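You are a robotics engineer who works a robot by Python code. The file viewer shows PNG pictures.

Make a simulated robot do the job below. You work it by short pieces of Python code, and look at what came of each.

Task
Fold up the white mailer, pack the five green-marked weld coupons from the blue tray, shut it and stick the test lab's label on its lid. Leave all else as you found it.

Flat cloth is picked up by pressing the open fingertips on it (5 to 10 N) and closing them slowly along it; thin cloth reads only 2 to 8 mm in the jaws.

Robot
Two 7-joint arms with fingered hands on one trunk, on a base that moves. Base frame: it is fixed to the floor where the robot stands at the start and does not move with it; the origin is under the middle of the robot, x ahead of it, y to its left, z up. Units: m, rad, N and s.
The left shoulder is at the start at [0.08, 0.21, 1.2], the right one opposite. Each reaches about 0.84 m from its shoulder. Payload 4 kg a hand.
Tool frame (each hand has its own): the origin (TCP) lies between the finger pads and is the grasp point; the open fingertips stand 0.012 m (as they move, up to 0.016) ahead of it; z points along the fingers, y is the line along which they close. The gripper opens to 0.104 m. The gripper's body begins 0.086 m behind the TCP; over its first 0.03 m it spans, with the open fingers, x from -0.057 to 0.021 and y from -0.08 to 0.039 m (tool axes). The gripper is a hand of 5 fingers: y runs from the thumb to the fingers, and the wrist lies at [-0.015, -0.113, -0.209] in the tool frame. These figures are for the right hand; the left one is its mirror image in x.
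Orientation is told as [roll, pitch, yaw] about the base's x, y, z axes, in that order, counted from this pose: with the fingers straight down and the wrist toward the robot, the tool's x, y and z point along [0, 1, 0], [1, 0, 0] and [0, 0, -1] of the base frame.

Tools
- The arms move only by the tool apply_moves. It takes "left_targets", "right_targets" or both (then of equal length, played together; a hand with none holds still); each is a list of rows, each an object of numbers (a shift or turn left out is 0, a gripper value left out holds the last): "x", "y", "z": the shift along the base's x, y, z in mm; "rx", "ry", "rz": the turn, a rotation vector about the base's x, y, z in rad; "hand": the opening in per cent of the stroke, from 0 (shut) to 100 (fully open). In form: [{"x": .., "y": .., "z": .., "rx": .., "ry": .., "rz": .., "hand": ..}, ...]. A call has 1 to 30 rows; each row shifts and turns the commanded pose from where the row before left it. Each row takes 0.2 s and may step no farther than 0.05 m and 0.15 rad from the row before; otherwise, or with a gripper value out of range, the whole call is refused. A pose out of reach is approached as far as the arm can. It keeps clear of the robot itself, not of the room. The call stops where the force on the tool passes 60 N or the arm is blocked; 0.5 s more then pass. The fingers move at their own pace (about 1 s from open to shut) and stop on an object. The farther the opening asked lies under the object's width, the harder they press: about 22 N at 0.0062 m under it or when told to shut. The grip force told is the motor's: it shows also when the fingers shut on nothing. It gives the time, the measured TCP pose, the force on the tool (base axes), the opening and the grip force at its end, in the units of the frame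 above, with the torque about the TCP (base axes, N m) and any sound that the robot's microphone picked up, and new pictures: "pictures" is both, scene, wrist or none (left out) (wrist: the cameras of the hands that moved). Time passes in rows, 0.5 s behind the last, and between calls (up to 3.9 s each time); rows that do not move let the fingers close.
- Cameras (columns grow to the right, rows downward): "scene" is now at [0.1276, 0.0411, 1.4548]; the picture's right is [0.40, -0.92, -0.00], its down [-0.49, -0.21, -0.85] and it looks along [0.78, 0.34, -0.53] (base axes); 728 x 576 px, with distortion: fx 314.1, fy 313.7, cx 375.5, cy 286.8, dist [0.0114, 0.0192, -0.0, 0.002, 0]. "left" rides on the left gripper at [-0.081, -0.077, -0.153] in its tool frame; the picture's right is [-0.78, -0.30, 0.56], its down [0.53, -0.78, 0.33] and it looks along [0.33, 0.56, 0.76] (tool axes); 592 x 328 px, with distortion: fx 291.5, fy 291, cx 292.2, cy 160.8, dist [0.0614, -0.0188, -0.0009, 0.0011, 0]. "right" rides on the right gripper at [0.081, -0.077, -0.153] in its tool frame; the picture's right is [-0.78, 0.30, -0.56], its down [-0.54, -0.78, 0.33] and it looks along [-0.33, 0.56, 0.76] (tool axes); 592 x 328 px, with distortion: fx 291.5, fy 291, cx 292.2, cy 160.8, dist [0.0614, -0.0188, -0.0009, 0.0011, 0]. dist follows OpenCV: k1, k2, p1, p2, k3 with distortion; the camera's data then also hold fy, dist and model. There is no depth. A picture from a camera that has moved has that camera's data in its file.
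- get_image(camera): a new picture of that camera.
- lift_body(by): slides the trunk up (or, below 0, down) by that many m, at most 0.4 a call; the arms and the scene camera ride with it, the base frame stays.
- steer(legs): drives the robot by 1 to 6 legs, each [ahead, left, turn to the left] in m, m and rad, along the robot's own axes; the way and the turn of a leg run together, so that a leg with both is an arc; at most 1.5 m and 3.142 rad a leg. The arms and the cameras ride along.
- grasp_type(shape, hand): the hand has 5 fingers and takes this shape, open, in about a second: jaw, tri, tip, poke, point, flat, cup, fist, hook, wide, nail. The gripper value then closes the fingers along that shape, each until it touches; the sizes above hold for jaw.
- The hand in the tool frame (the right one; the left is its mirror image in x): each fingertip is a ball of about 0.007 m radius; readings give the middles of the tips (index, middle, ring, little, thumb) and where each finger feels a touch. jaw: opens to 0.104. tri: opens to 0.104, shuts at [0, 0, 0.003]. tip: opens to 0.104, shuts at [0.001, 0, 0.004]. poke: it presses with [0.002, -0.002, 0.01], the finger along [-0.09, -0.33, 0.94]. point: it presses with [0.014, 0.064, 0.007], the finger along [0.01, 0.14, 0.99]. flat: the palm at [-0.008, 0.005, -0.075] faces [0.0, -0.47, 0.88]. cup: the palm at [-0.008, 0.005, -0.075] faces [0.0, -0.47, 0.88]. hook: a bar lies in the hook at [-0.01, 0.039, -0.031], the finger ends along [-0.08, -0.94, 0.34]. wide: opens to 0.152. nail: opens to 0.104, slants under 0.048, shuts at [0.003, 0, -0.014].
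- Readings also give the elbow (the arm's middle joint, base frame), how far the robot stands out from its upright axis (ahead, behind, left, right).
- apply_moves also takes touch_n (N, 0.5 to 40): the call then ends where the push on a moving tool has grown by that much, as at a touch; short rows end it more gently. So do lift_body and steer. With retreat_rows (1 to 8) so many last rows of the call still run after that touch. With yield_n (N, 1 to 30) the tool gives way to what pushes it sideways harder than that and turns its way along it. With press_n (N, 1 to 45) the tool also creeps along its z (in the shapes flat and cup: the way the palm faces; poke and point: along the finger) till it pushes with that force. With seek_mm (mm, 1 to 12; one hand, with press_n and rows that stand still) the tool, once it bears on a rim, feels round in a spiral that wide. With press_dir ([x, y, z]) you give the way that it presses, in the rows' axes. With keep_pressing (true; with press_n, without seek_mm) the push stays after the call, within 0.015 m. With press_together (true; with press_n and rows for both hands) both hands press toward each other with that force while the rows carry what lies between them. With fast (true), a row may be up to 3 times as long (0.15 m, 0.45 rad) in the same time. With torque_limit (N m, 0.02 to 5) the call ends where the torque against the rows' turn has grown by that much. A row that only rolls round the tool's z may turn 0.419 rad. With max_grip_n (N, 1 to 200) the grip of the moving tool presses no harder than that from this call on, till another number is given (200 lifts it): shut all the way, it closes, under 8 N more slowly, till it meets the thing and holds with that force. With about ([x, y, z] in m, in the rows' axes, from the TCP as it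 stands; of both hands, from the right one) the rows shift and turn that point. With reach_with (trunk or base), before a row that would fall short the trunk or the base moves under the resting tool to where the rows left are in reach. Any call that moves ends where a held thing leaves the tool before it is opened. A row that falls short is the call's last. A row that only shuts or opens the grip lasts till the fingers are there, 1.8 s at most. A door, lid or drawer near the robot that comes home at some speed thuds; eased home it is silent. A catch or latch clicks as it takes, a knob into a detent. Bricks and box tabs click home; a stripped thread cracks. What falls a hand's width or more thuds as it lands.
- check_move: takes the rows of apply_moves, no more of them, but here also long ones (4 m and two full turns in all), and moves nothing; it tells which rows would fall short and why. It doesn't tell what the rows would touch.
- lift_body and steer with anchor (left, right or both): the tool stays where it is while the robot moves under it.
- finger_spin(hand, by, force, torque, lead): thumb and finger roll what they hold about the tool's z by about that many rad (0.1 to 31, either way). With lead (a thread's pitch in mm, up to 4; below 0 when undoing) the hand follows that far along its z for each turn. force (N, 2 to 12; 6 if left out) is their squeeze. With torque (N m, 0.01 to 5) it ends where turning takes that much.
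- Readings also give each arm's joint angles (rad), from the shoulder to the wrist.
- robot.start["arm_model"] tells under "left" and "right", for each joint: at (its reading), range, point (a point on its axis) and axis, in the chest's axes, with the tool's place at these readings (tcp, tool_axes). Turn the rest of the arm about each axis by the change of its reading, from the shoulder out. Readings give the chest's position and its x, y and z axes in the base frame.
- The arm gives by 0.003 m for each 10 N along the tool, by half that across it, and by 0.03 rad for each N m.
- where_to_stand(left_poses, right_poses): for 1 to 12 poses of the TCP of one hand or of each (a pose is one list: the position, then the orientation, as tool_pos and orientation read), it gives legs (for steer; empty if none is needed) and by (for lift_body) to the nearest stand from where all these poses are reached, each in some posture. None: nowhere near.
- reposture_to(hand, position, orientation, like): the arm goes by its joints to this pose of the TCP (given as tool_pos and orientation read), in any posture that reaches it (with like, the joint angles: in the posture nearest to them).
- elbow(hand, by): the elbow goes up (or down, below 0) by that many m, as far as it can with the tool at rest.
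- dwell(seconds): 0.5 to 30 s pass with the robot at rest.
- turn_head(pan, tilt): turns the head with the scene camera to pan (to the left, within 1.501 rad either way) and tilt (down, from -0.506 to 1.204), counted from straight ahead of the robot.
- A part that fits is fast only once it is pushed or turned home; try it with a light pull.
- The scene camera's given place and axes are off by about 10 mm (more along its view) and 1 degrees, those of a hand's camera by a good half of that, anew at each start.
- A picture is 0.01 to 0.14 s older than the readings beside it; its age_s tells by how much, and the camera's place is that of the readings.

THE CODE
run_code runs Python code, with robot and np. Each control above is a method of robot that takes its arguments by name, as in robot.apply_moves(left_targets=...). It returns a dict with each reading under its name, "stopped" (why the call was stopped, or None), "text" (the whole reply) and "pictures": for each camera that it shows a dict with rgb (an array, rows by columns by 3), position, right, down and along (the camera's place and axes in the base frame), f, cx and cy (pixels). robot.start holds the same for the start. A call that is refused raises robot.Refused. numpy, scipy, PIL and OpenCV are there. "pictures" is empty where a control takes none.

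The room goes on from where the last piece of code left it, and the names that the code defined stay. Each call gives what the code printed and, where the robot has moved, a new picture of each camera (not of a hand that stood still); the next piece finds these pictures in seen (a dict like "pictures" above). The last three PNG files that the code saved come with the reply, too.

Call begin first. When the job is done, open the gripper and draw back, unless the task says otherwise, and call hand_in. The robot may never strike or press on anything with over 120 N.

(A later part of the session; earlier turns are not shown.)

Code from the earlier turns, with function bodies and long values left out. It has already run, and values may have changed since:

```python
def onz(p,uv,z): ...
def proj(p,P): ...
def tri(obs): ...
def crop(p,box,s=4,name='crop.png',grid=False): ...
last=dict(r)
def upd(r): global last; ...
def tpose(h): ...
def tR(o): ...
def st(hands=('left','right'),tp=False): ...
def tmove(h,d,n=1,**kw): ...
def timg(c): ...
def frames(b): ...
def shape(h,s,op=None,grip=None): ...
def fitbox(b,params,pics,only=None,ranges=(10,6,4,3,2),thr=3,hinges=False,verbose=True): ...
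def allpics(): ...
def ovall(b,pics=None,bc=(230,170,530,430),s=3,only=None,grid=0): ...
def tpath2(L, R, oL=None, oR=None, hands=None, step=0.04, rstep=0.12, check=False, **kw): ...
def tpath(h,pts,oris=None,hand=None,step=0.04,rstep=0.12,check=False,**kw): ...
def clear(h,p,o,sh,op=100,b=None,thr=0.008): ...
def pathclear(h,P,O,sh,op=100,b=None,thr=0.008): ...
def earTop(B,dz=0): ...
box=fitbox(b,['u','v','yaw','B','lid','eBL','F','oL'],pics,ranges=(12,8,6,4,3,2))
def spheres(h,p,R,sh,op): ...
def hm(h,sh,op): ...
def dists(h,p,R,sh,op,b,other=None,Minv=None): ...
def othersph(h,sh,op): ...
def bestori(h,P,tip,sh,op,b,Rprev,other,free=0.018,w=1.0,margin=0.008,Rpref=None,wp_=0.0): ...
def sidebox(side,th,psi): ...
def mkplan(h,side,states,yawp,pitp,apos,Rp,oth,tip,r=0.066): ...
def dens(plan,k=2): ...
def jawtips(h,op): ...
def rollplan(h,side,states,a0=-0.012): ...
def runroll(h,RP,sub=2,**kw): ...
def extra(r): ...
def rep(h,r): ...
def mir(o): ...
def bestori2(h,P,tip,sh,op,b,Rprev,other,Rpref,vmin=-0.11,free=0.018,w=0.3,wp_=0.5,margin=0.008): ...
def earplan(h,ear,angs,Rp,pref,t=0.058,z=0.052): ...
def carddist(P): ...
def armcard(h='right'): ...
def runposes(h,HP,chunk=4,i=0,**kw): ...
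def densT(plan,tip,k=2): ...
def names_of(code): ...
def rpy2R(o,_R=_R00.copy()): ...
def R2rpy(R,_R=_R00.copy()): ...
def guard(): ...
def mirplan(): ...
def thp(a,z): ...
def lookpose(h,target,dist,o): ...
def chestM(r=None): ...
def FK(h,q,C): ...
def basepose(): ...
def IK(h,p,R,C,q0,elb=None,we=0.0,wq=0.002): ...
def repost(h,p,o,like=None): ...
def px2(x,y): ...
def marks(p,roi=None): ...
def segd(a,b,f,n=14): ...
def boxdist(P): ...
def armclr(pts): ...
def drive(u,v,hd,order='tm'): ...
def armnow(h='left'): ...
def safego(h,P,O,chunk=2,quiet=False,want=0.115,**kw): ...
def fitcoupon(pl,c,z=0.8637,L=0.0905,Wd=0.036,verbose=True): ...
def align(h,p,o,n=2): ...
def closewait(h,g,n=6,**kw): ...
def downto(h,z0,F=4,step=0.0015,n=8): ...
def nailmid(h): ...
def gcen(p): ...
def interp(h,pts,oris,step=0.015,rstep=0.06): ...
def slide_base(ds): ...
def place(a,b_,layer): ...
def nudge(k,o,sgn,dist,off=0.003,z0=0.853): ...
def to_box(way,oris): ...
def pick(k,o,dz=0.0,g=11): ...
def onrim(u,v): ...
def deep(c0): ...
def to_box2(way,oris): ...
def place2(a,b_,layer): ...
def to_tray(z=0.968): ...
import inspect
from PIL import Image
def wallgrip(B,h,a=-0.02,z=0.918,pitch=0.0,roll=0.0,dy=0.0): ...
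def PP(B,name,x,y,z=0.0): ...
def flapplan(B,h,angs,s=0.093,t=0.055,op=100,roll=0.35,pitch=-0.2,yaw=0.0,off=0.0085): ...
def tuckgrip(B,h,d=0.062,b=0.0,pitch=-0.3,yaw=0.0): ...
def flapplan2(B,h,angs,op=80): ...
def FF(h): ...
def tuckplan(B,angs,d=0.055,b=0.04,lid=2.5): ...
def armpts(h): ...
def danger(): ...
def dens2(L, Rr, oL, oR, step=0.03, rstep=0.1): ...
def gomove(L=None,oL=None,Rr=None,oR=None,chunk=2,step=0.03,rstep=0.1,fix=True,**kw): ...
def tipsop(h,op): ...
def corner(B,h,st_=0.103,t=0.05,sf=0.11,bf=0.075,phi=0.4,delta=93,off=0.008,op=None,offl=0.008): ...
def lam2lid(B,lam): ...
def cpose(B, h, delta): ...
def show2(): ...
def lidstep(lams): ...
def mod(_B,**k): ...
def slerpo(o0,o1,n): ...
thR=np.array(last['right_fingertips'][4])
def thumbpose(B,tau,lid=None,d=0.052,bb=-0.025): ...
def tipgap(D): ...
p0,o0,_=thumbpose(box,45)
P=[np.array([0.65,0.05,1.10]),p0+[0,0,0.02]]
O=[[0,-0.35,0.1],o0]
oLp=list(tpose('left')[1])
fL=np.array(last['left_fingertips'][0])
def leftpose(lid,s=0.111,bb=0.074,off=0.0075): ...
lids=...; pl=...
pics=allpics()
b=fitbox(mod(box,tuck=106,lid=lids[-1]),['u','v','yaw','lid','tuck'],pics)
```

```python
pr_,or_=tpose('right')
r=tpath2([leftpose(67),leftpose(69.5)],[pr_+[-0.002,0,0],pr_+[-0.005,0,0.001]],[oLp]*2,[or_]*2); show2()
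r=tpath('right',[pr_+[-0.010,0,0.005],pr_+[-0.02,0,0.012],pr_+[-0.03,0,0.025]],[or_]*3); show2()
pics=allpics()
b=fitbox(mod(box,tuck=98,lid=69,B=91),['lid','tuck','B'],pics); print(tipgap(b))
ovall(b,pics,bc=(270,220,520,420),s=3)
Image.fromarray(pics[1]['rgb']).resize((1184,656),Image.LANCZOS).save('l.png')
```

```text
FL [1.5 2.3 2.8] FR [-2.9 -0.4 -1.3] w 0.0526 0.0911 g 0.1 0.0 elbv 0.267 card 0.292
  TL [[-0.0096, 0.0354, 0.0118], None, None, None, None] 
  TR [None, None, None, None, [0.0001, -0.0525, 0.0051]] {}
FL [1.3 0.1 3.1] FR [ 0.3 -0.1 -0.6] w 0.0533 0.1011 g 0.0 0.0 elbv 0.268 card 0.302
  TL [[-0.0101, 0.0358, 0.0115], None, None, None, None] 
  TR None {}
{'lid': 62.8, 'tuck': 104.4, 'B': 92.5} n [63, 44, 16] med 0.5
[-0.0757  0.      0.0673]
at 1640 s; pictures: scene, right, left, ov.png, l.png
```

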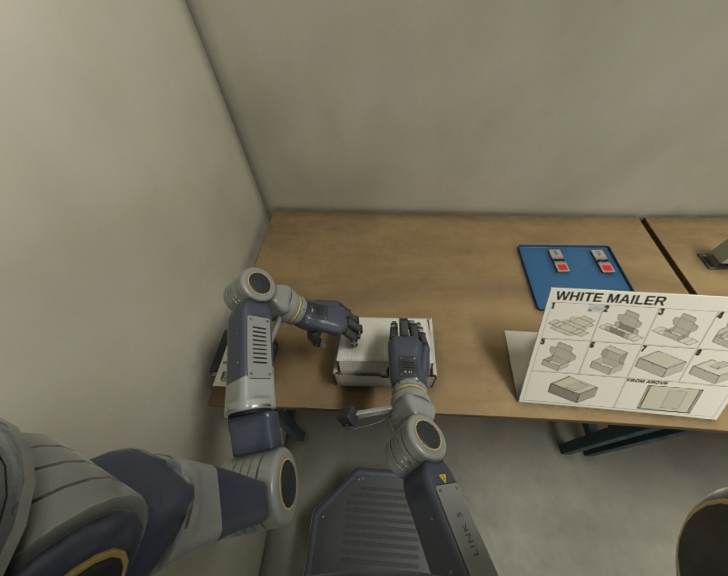

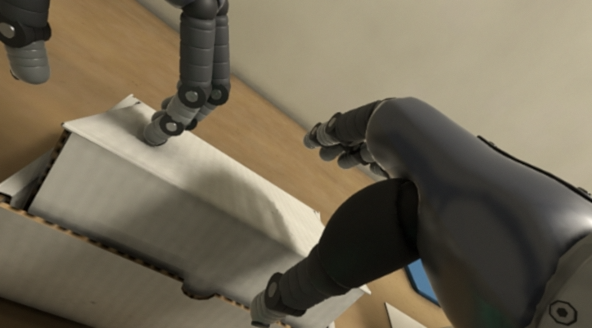

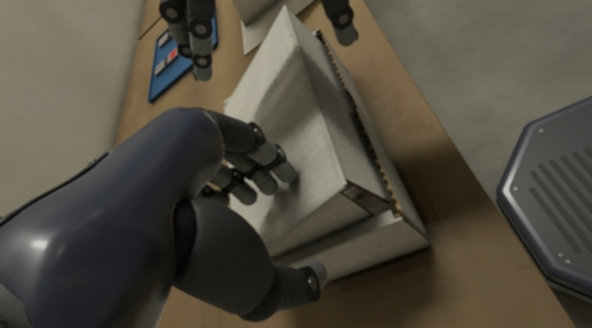

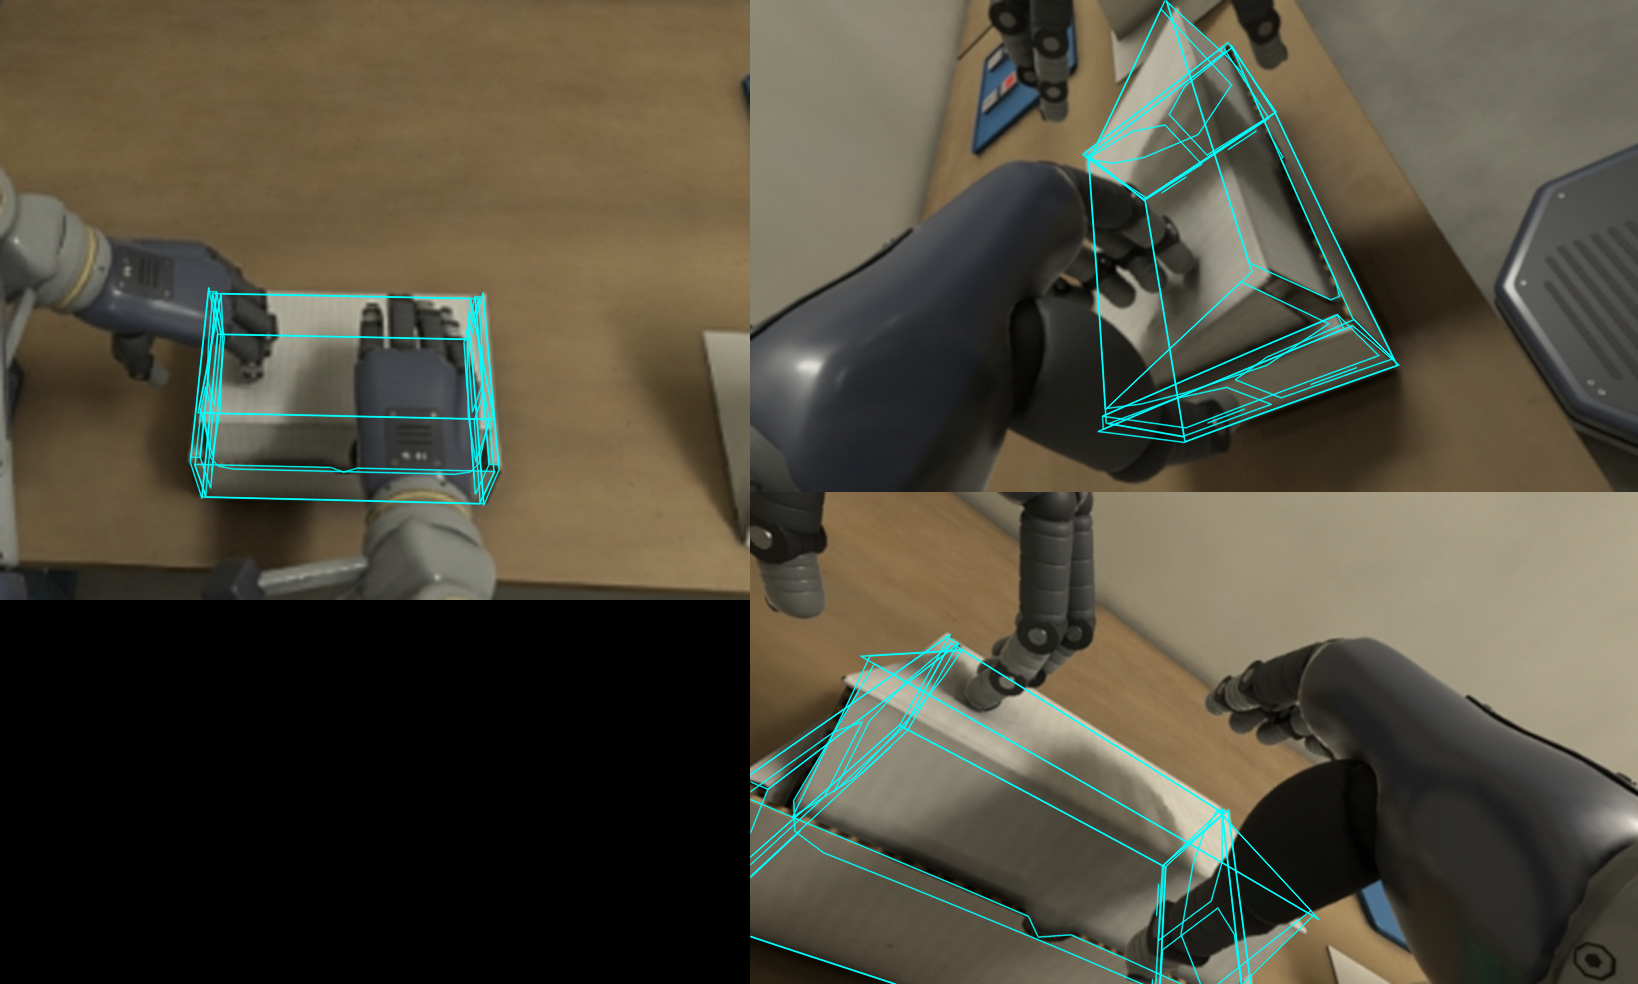

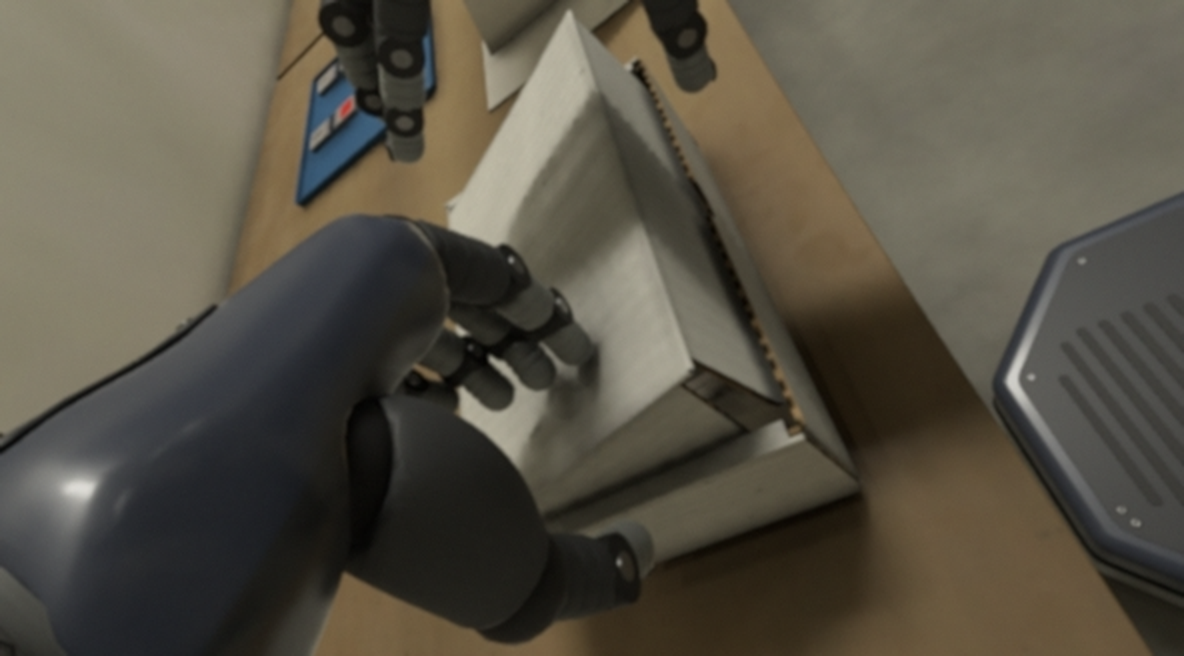

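```python
pr_,or_=tpose('right')
r=gomove(Rr=[pr_+[-0.04,-0.04,0.035]],oR=[[0,-0.55,0.15]],fix=False)
for lids in ([72,75],[78,81],[83,85],[87],[89]):
    r=tpath('left',[leftpose(l) for l in lids],[oLp]*len(lids)); print(lids[-1],r['stopped'],danger(),(tpose('left')[0]+tR(tpose('left')[1])@np.array(last['left_fingertips'][0])).round(4)); show2()
    if r['stopped'] or np.linalg.norm(FF('left'))>9: break
pics=allpics()
Image.fromarray(pics[1]['rgb']).resize((1184,656),Image.LANCZOS).save('l.png')
Image.fromarray(pics[2]['rgb']).resize((1184,656),Image.LANCZOS).save('r.png')
```

```text
75 None [] [0.6793 0.1738 0.9703]
FL [1.2 0.6 2.2] FR [-0.4 -0.8 -0.1] w 0.0532 0.1011 g 0.1 0.1 elbv 0.27 card 0.285
  TL [[-0.0104, 0.0354, 0.0123], None, None, None, None] 
  TR None {}
81 None [] [0.6731 0.1718 0.9573]
FL [ 1.6 -0.2  1.5] FR [ 1.   0.1 -1.1] w 0.0524 0.1011 g 0.1 0.1 elbv 0.272 card 0.285
  TL [[-0.01, 0.0357, 0.0124], None, None, None, None] 
  TR None {}
85 None [] [0.6741 0.1725 0.9533]
FL [-0.3 -0.4  1.1] FR [1.1 0.2 0.1] w 0.0531 0.1011 g 0.1 0.1 elbv 0.273 card 0.285
  TL [[-0.0101, 0.0359, 0.0128], None, None, None, None] 
  TR None {}
87 None [] [0.6727 0.172  0.9476]
FL [1.2 0.3 1.6] FR [ 0.2  0.3 -0.7] w 0.0531 0.1011 g 0.0 0.0 elbv 0.274 card 0.285
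  TL [[-0.0095, 0.0362, 0.0123], None, None, None, None] 
  TR None {}
89 None [] [0.6718 0.1719 0.9453]
FL [-0.5 -0.3  1.7] FR [ 0.6 -0.6 -0.1] w 0.0531 0.1011 g 0.1 0.1 elbv 0.274 card 0.285
  TL [[-0.0098, 0.0365, 0.012], None, None, None, None] 
  TR None {}
at 1646 s; pictures: scene, right, left, l.png, r.png
```

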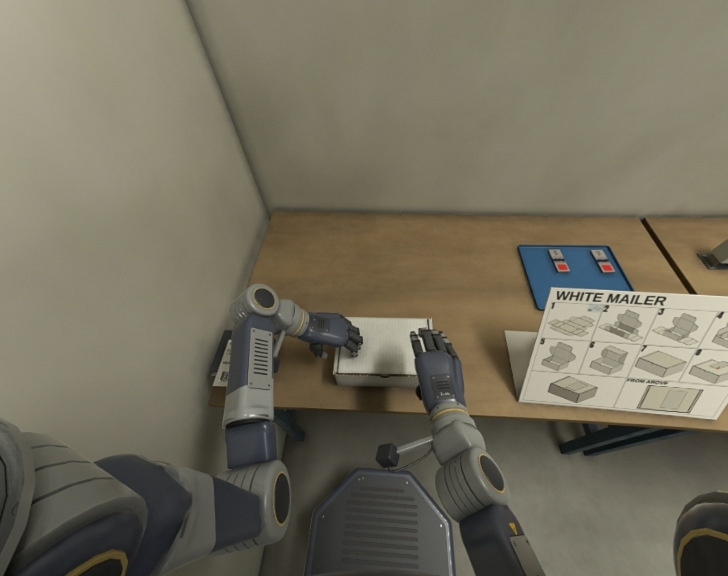

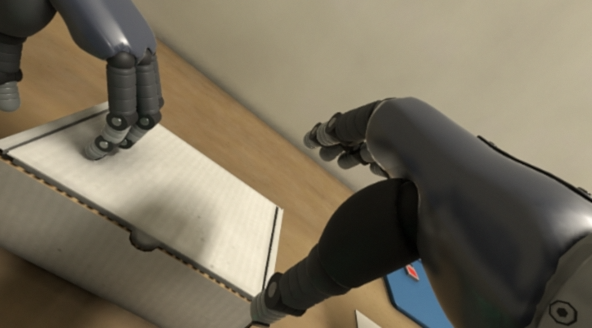

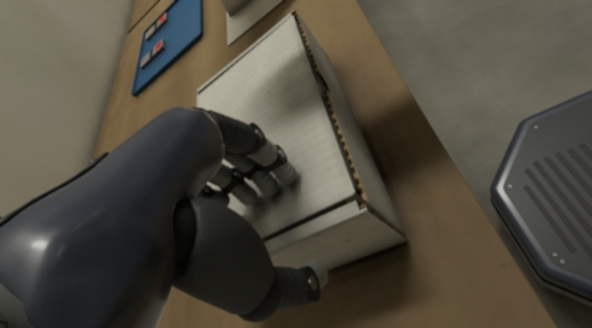

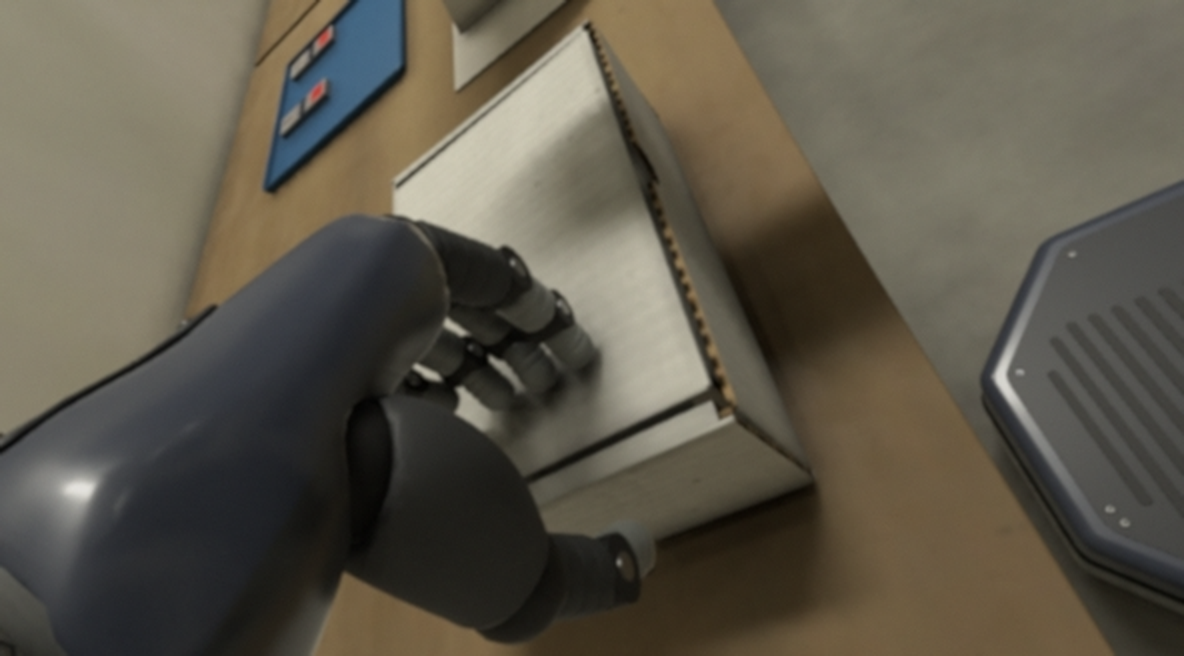

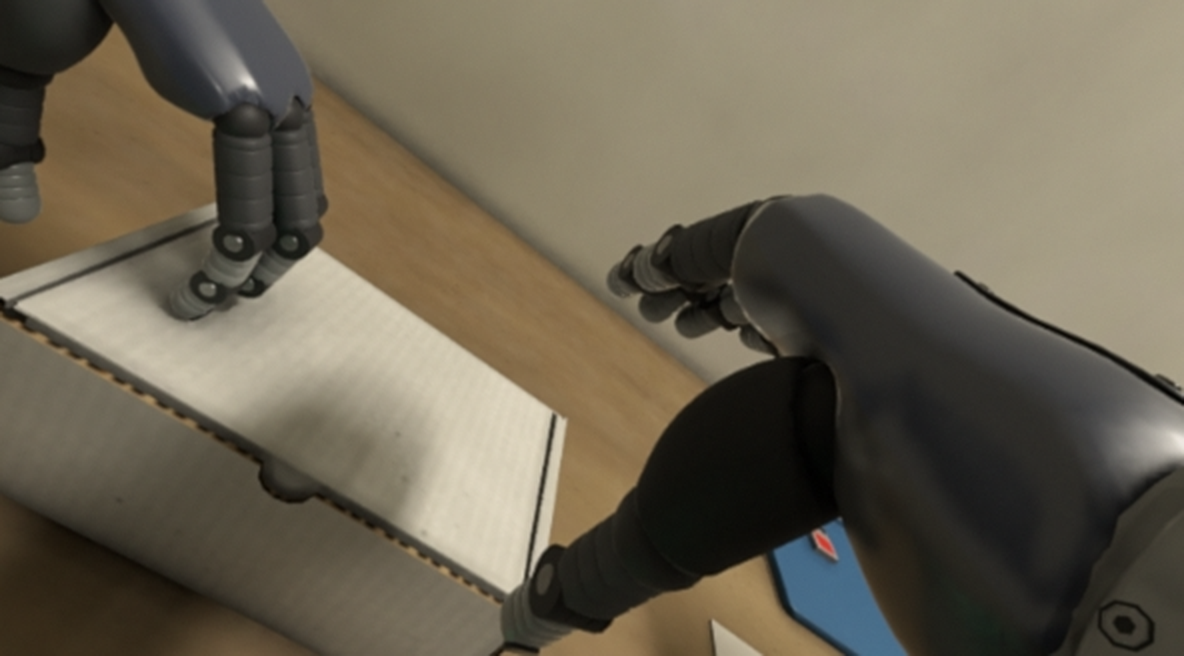

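```python
def ixpos(h='left'): return (tpose(h)[0]+tR(tpose(h)[1])@np.array(last[h+'_fingertips'][0])).round(4)
for k in range(7):
    r=tmove('left',[0,0,-0.0015],1)
    r2=robot.dwell(seconds=0.5); ex=extra(r); upd(r2)
    print(k,ixpos(),last.get('left_mean force'),last.get('left_touch'),{a:b_ for a,b_ in ex.items() if a!='stops so far'})
    if last['left_mean force'][2]>6: break
pics0=allpics()
r=tmove('left',[0,0,0.002],5); r=tmove('left',[0,0,0.01],3); print(extra(r))
r=robot.dwell(seconds=3); upd(r)
pics=allpics()
a=np.hstack([pics0[2]['rgb'][60:328,0:330],pics[2]['rgb'][60:328,0:330]]); Image.fromarray(a).resize((1650,670),Image.LANCZOS).save('r.png')
Image.fromarray(pics[1]['rgb']).resize((1184,656),Image.LANCZOS).save('l.png')
```

```text
0 [0.6715 0.1717 0.9445] [0.38, -0.07, 1.64] [[-0.0105, 0.036, 0.0112], None, None, None, None] {}
1 [0.6727 0.1741 0.943 ] [-0.51, -0.09, 1.8] [None, [0.0109, 0.0326, 0.0123], None, None, None] {}
2 [0.6715 0.1737 0.9412] [-0.44, -0.6, 2.04] [None, [0.0136, 0.0322, 0.0121], None, None, None] {}
3 [0.6723 0.1747 0.9394] [0.24, -0.22, 2.59] [None, [0.0148, 0.0314, 0.0128], None, None, None] {}
4 [0.6727 0.1731 0.9401] [-0.71, 0.02, 5.24] [None, [0.0154, 0.0323, 0.012], None, None, None] {}
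5 [0.6731 0.1728 0.94  ] [-1.71, 0.35, 6.93] [None, [0.0147, 0.0314, 0.0111], None, None, None] {}
{'stops so far': 1}
at 1657 s; pictures: scene, left, r.png, l.png
```

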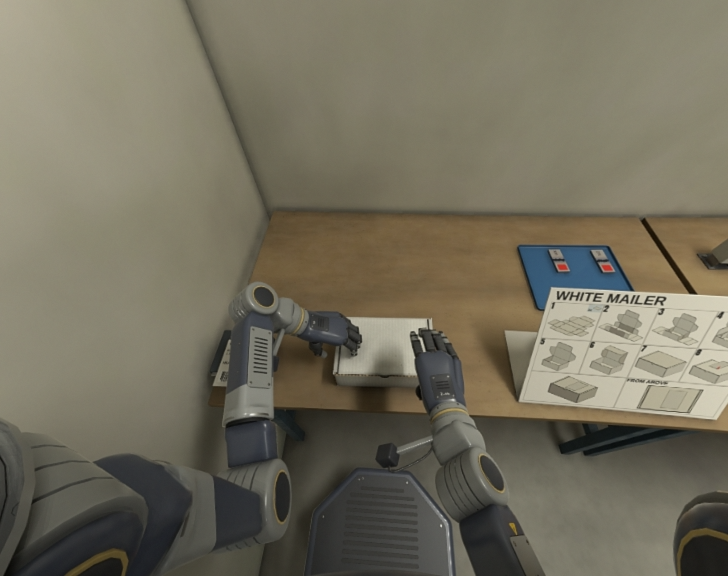

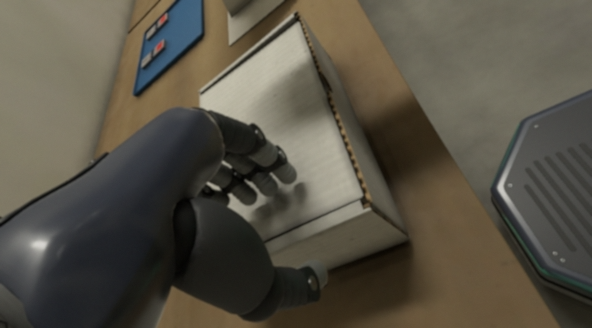

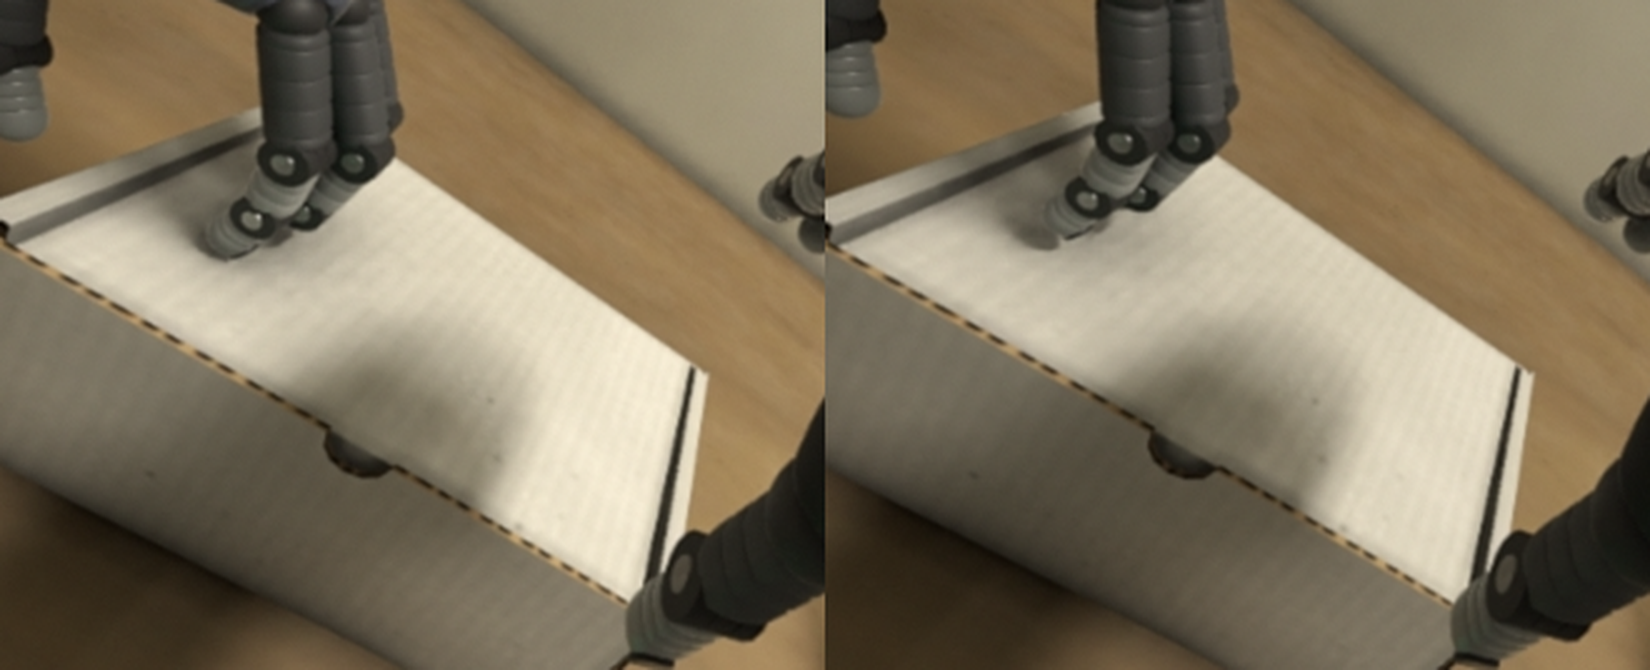

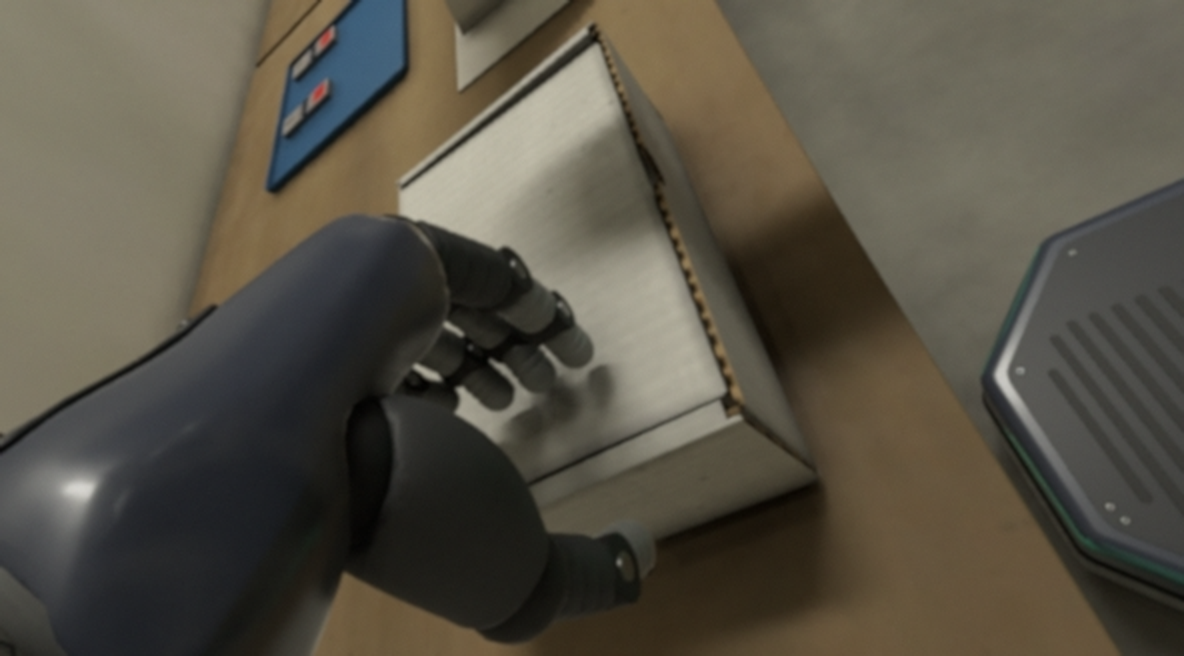

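```python
box.update(lid=91,B=90,tuck=90,dL=90,dR=90)
pl_,ol_=tpose('left')
r=gomove([pl_+[0,0,0.06],np.array([0.66,0.26,1.06]),np.array([0.64,0.35,1.04])],[ol_,[0,-0.1,-0.6],[0,-0.05,0.45]])
st(); print(danger())
```

```text
t 1666.3 stopped None
left jaw p [0.6399 0.3497 1.0396] o [ 0.002 -0.055  0.445] F [ 0.2  0.2 -0.8] w 0.0517 g 0.0 q [-0.346, -0.332, 0.321, 2.192, -0.243, -1.262, 0.527] elb [0.241 0.333 1.135]
right jaw p [0.6186 0.0322 1.0388] o [-0.001 -0.554  0.148] F [0.5 1.2 0.4] w 0.1011 g 0.2 q [0.138, -0.752, -0.494, 2.026, -1.103, -0.213, 0.812] elb [ 0.133 -0.098  1.206]
   left joints allow a turn about the tool's z of : [1.571, -1.047]
   stops so far : 1
[]
at 1666 s; pictures: scene, left
```

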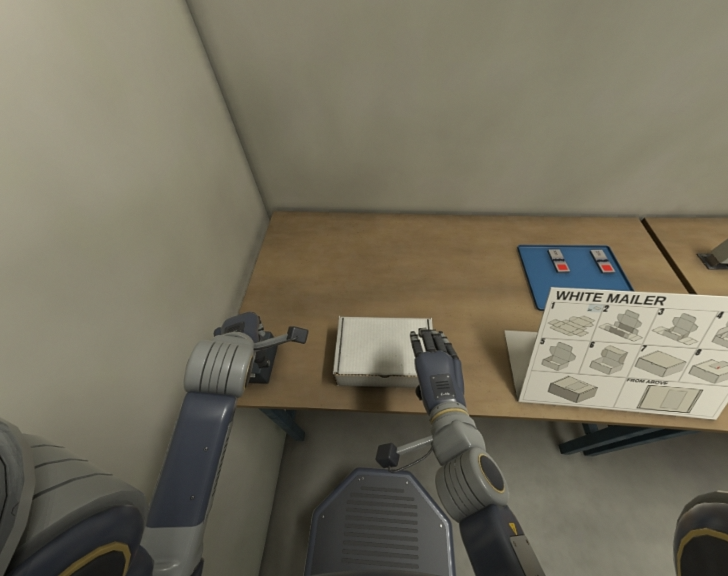

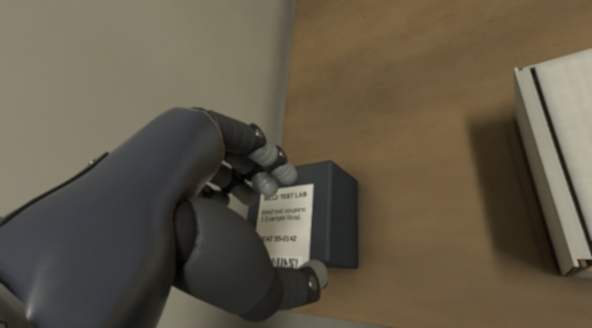

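```python
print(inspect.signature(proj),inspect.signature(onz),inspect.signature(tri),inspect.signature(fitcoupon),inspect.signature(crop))
def campix(h,p,o,P):
    sg=-1 if h=='left' else 1
    R=tR(o); c=p+R@np.array([sg*0.081,-0.077,-0.153])
    rt=np.array([-0.78,sg*0.30,-sg*0.56]); dn=np.array([-sg*0.535,-0.78,0.33]); al=np.array([-sg*0.33,0.56,0.76])
    d=(np.atleast_2d(P)-c)@R
    return np.stack([292+291*(d@rt)/(d@al),161+291*(d@dn)/(d@al)],1),c
LC=np.array([[0.59,0.41,0.921],[0.59,0.48,0.921],[0.70,0.48,0.921],[0.70,0.41,0.921]])
print(campix('left',*tpose('left'),LC)[0].round())
for p,o in [([0.54,0.38,1.02],[0,-0.15,0.6]),([0.52,0.39,1.0],[0,-0.1,0.7]),([0.52,0.39,1.0],[0,-0.3,0.8]),([0.52,0.40,0.98],[0,-0.2,0.4]),([0.50,0.38,0.98],[0,-0.3,0.3])]:
    px,c=campix('left',np.array(p),o,LC); print(p,o,c.round(2),px.round().tolist())
```

```text
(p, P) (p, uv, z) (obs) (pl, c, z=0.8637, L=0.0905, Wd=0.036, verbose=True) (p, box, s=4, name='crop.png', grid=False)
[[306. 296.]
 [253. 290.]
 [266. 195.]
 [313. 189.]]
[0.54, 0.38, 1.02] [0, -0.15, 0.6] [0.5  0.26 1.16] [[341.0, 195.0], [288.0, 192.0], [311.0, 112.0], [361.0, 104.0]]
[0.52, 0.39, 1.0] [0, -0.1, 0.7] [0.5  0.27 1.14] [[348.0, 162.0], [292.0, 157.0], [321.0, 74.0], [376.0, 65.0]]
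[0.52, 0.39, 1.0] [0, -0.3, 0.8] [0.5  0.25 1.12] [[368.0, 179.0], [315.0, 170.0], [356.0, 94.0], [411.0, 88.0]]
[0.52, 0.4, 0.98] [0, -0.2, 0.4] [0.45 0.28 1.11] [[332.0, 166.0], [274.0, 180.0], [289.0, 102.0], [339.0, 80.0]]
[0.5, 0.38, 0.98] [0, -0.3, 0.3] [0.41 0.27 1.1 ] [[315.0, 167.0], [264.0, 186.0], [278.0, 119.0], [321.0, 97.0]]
at 1666 s; pictures: none, as the robot has not moved
```

```python
slide_base([(-0.15,-0.015)])
print(basepose())
r=gomove([np.array([0.52,0.385,1.01])],[[0,-0.3,0.8]],[np.array([0.52,-0.04,1.07])],[[0,-0.4,0.3]])
st(); print(danger())
pics=allpics()
Image.fromarray(pics[1]['rgb']).crop((280,40,460,220)).resize((900,900),Image.LANCZOS).save('l.png')
```

```text
base [ 0.1173  0.0778 -0.008 ]  {'stops so far': 1}
[ 0.1173  0.0778 -0.008 ]
t 1670.9 stopped None
left jaw p [0.5211 0.3852 1.0117] o [-0.002 -0.297  0.797] F [-0.4  0.4  0.1] w 0.0517 g 0.1 q [-0.302, -0.312, 0.187, 1.967, -0.745, -1.126, 1.089] elb [0.097 0.316 1.134]
right jaw p [ 0.5196 -0.04    1.0706] o [-0.002 -0.401  0.304] F [ 0.2  0.  -0.6] w 0.1011 g 0.1 q [-0.668, -0.471, 0.326, 2.18, 0.024, -0.686, 0.138] elb [ 0.075 -0.224  1.153]
   left joints allow a turn about the tool's z of : [2.793, -1.396]
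   right joints allow a turn about the tool's z of : [1.745, -1.396]
   stops so far : 1
[]
at 1671 s; pictures: scene, right, left, l.png
```

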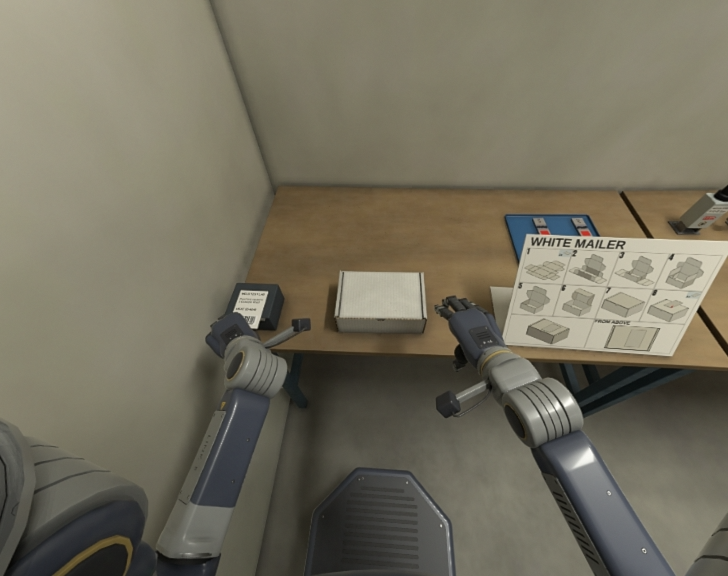

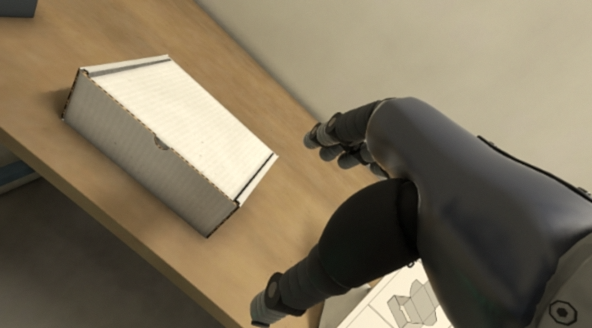

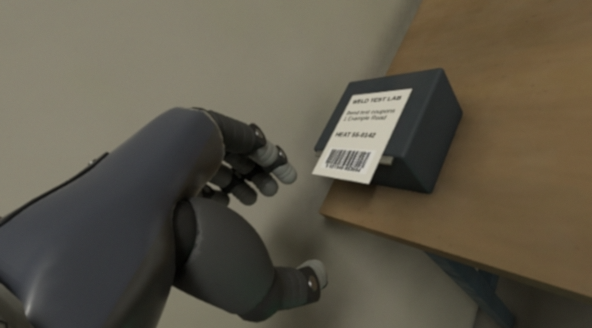

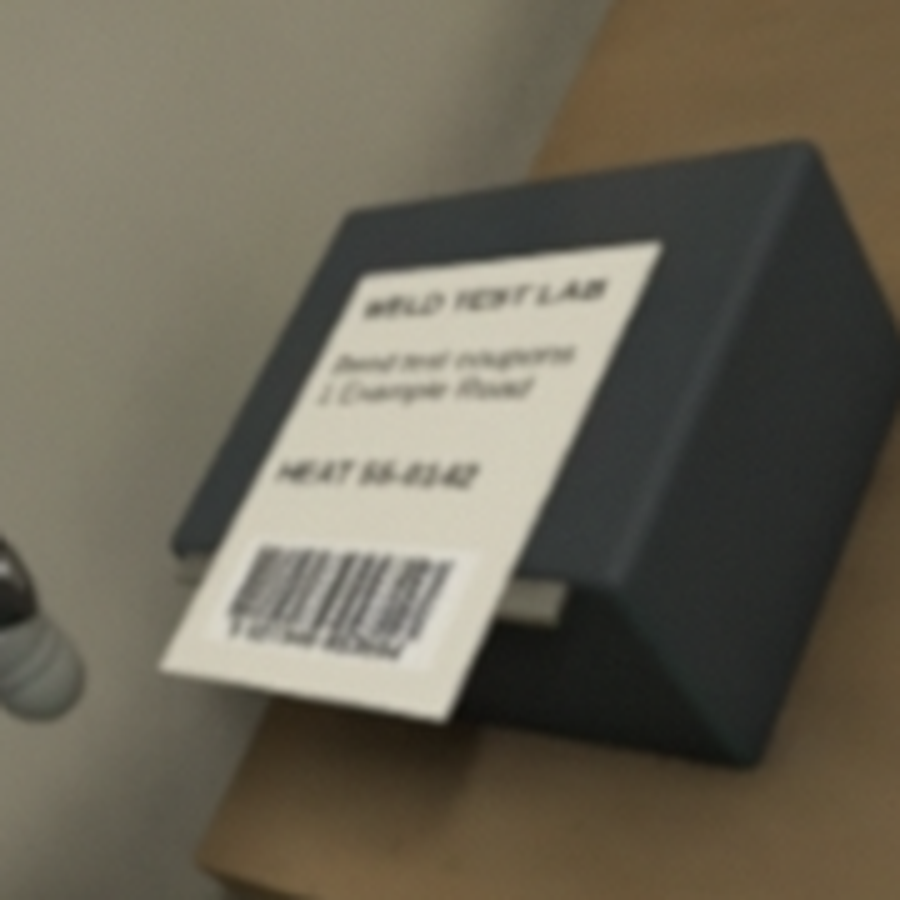

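```python
v1=pics[1]; sc1=pics[0]
c1=np.array([[160,667],[447,722],[662,242],[358,277]])/5+[280-0.5,40-0.5]
for z in (0.915,0.921,0.927):
    Q=np.array([onz(v1,c,z) for c in c1]); print(z,Q[:,:2].round(4).tolist(),[round(float(np.linalg.norm(Q[i]-Q[(i+1)%4])),4) for i in range(4)])
for nm,c in (('bar',(565,590)),('bar2',(556,626)),('dispFR',(620,587)),('dispBR',(808,143))):
    print(nm,onz(v1,np.array(c)/5+[279.5,39.5],0.92).round(4))
r=gomove([np.array([0.63,0.34,1.03])],[[0,-0.15,1.25]])
st(('left',)); print(danger())
v2=timg('left')
Q=np.array([onz(v1,c,0.921) for c in c1]); print(np.round(proj(v2,Q)))
Image.fromarray(v2['rgb']).resize((1184,656),Image.LANCZOS).save('l.png')
```

```text
0.915 [[[0.5982, 0.4962, 0.915]], [[0.5975, 0.4152, 0.915]], [[0.7186, 0.4169, 0.915]], [[0.718, 0.499, 0.915]]] [0.081, 0.1212, 0.0821, 0.1199]
0.921 [[[0.5955, 0.4895, 0.921]], [[0.5948, 0.4107, 0.921]], [[0.7127, 0.4123, 0.921]], [[0.7121, 0.4922, 0.921]]] [0.0788, 0.1179, 0.0799, 0.1166]
0.927 [[[0.5929, 0.4828, 0.927]], [[0.5922, 0.4062, 0.927]], [[0.7068, 0.4078, 0.927]], [[0.7062, 0.4854, 0.927]]] [0.0766, 0.1146, 0.0777, 0.1134]
bar [[0.6265 0.3996 0.92  ]]
bar2 [[0.6186 0.3982 0.92  ]]
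dispFR [[0.6282 0.3892 0.92  ]]
dispBR [[0.7366 0.391  0.92  ]]
t 1674.1 stopped None
left jaw p [0.6298 0.3418 1.0279] o [ 0.002 -0.147  1.244] F [-1.4  0.1 -0.7] w 0.0517 g 0.1 q [-0.305, 0.361, 0.15, 1.473, -0.836, -1.632, 1.271] elb [0.287 0.257 1.124]
   left joints allow a turn about the tool's z of : [4.712, -2.094]
   stops so far : 1
[]
[[270. 187.]
 [299. 231.]
 [376. 147.]
 [332. 116.]]
at 1674 s; pictures: scene, left, l.png
```

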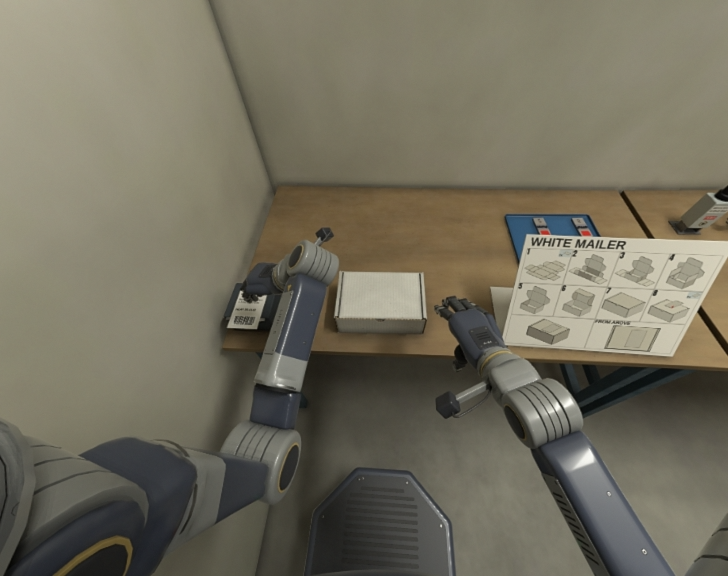

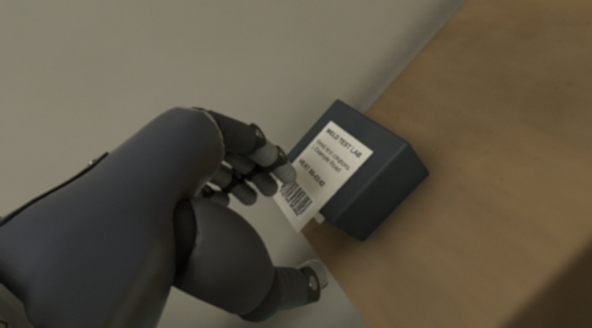

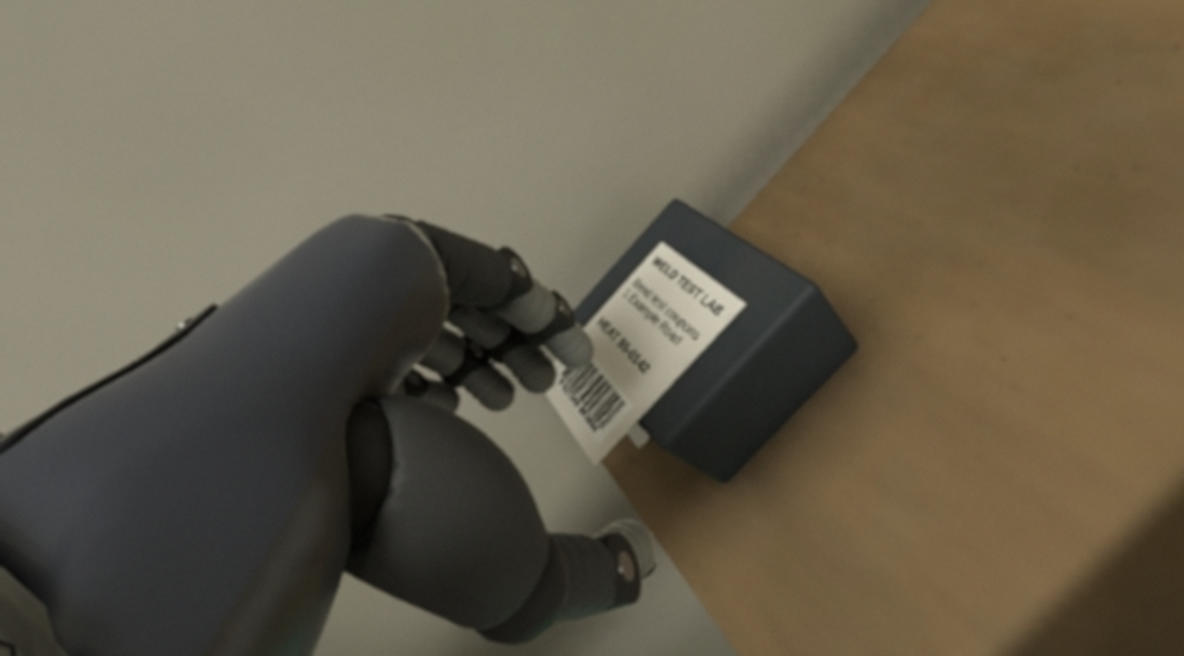

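```python
c2={1:(297.5,231.5),2:(372.5,152),3:(330.5,120)}
for i in c2: print(i,tri([(v1,c1[i]),(v2,np.array(c2[i]))]))
sc2=timg('scene')
Image.fromarray(sc2['rgb']).crop((210,270,300,345)).resize((900,750),Image.LANCZOS).save('s.png')
print(np.round(proj(sc2,Q),1))
```

```text
1 (array([0.5938, 0.4092, 0.9236]), [array([-0.4, -0.2]), array([0.3, 0.3])])
2 (array([0.7062, 0.4071, 0.9274]), [array([0.3, 0.1]), array([-0.2, -0.2])])
3 (array([0.707 , 0.4858, 0.9257]), [array([0.6, 0.2]), array([-0.5, -0.4])])
[[224.9 327.1]
 [255.6 328.6]
 [266.7 290.3]
 [237.9 289.4]]
at 1674 s; pictures: s.png
```

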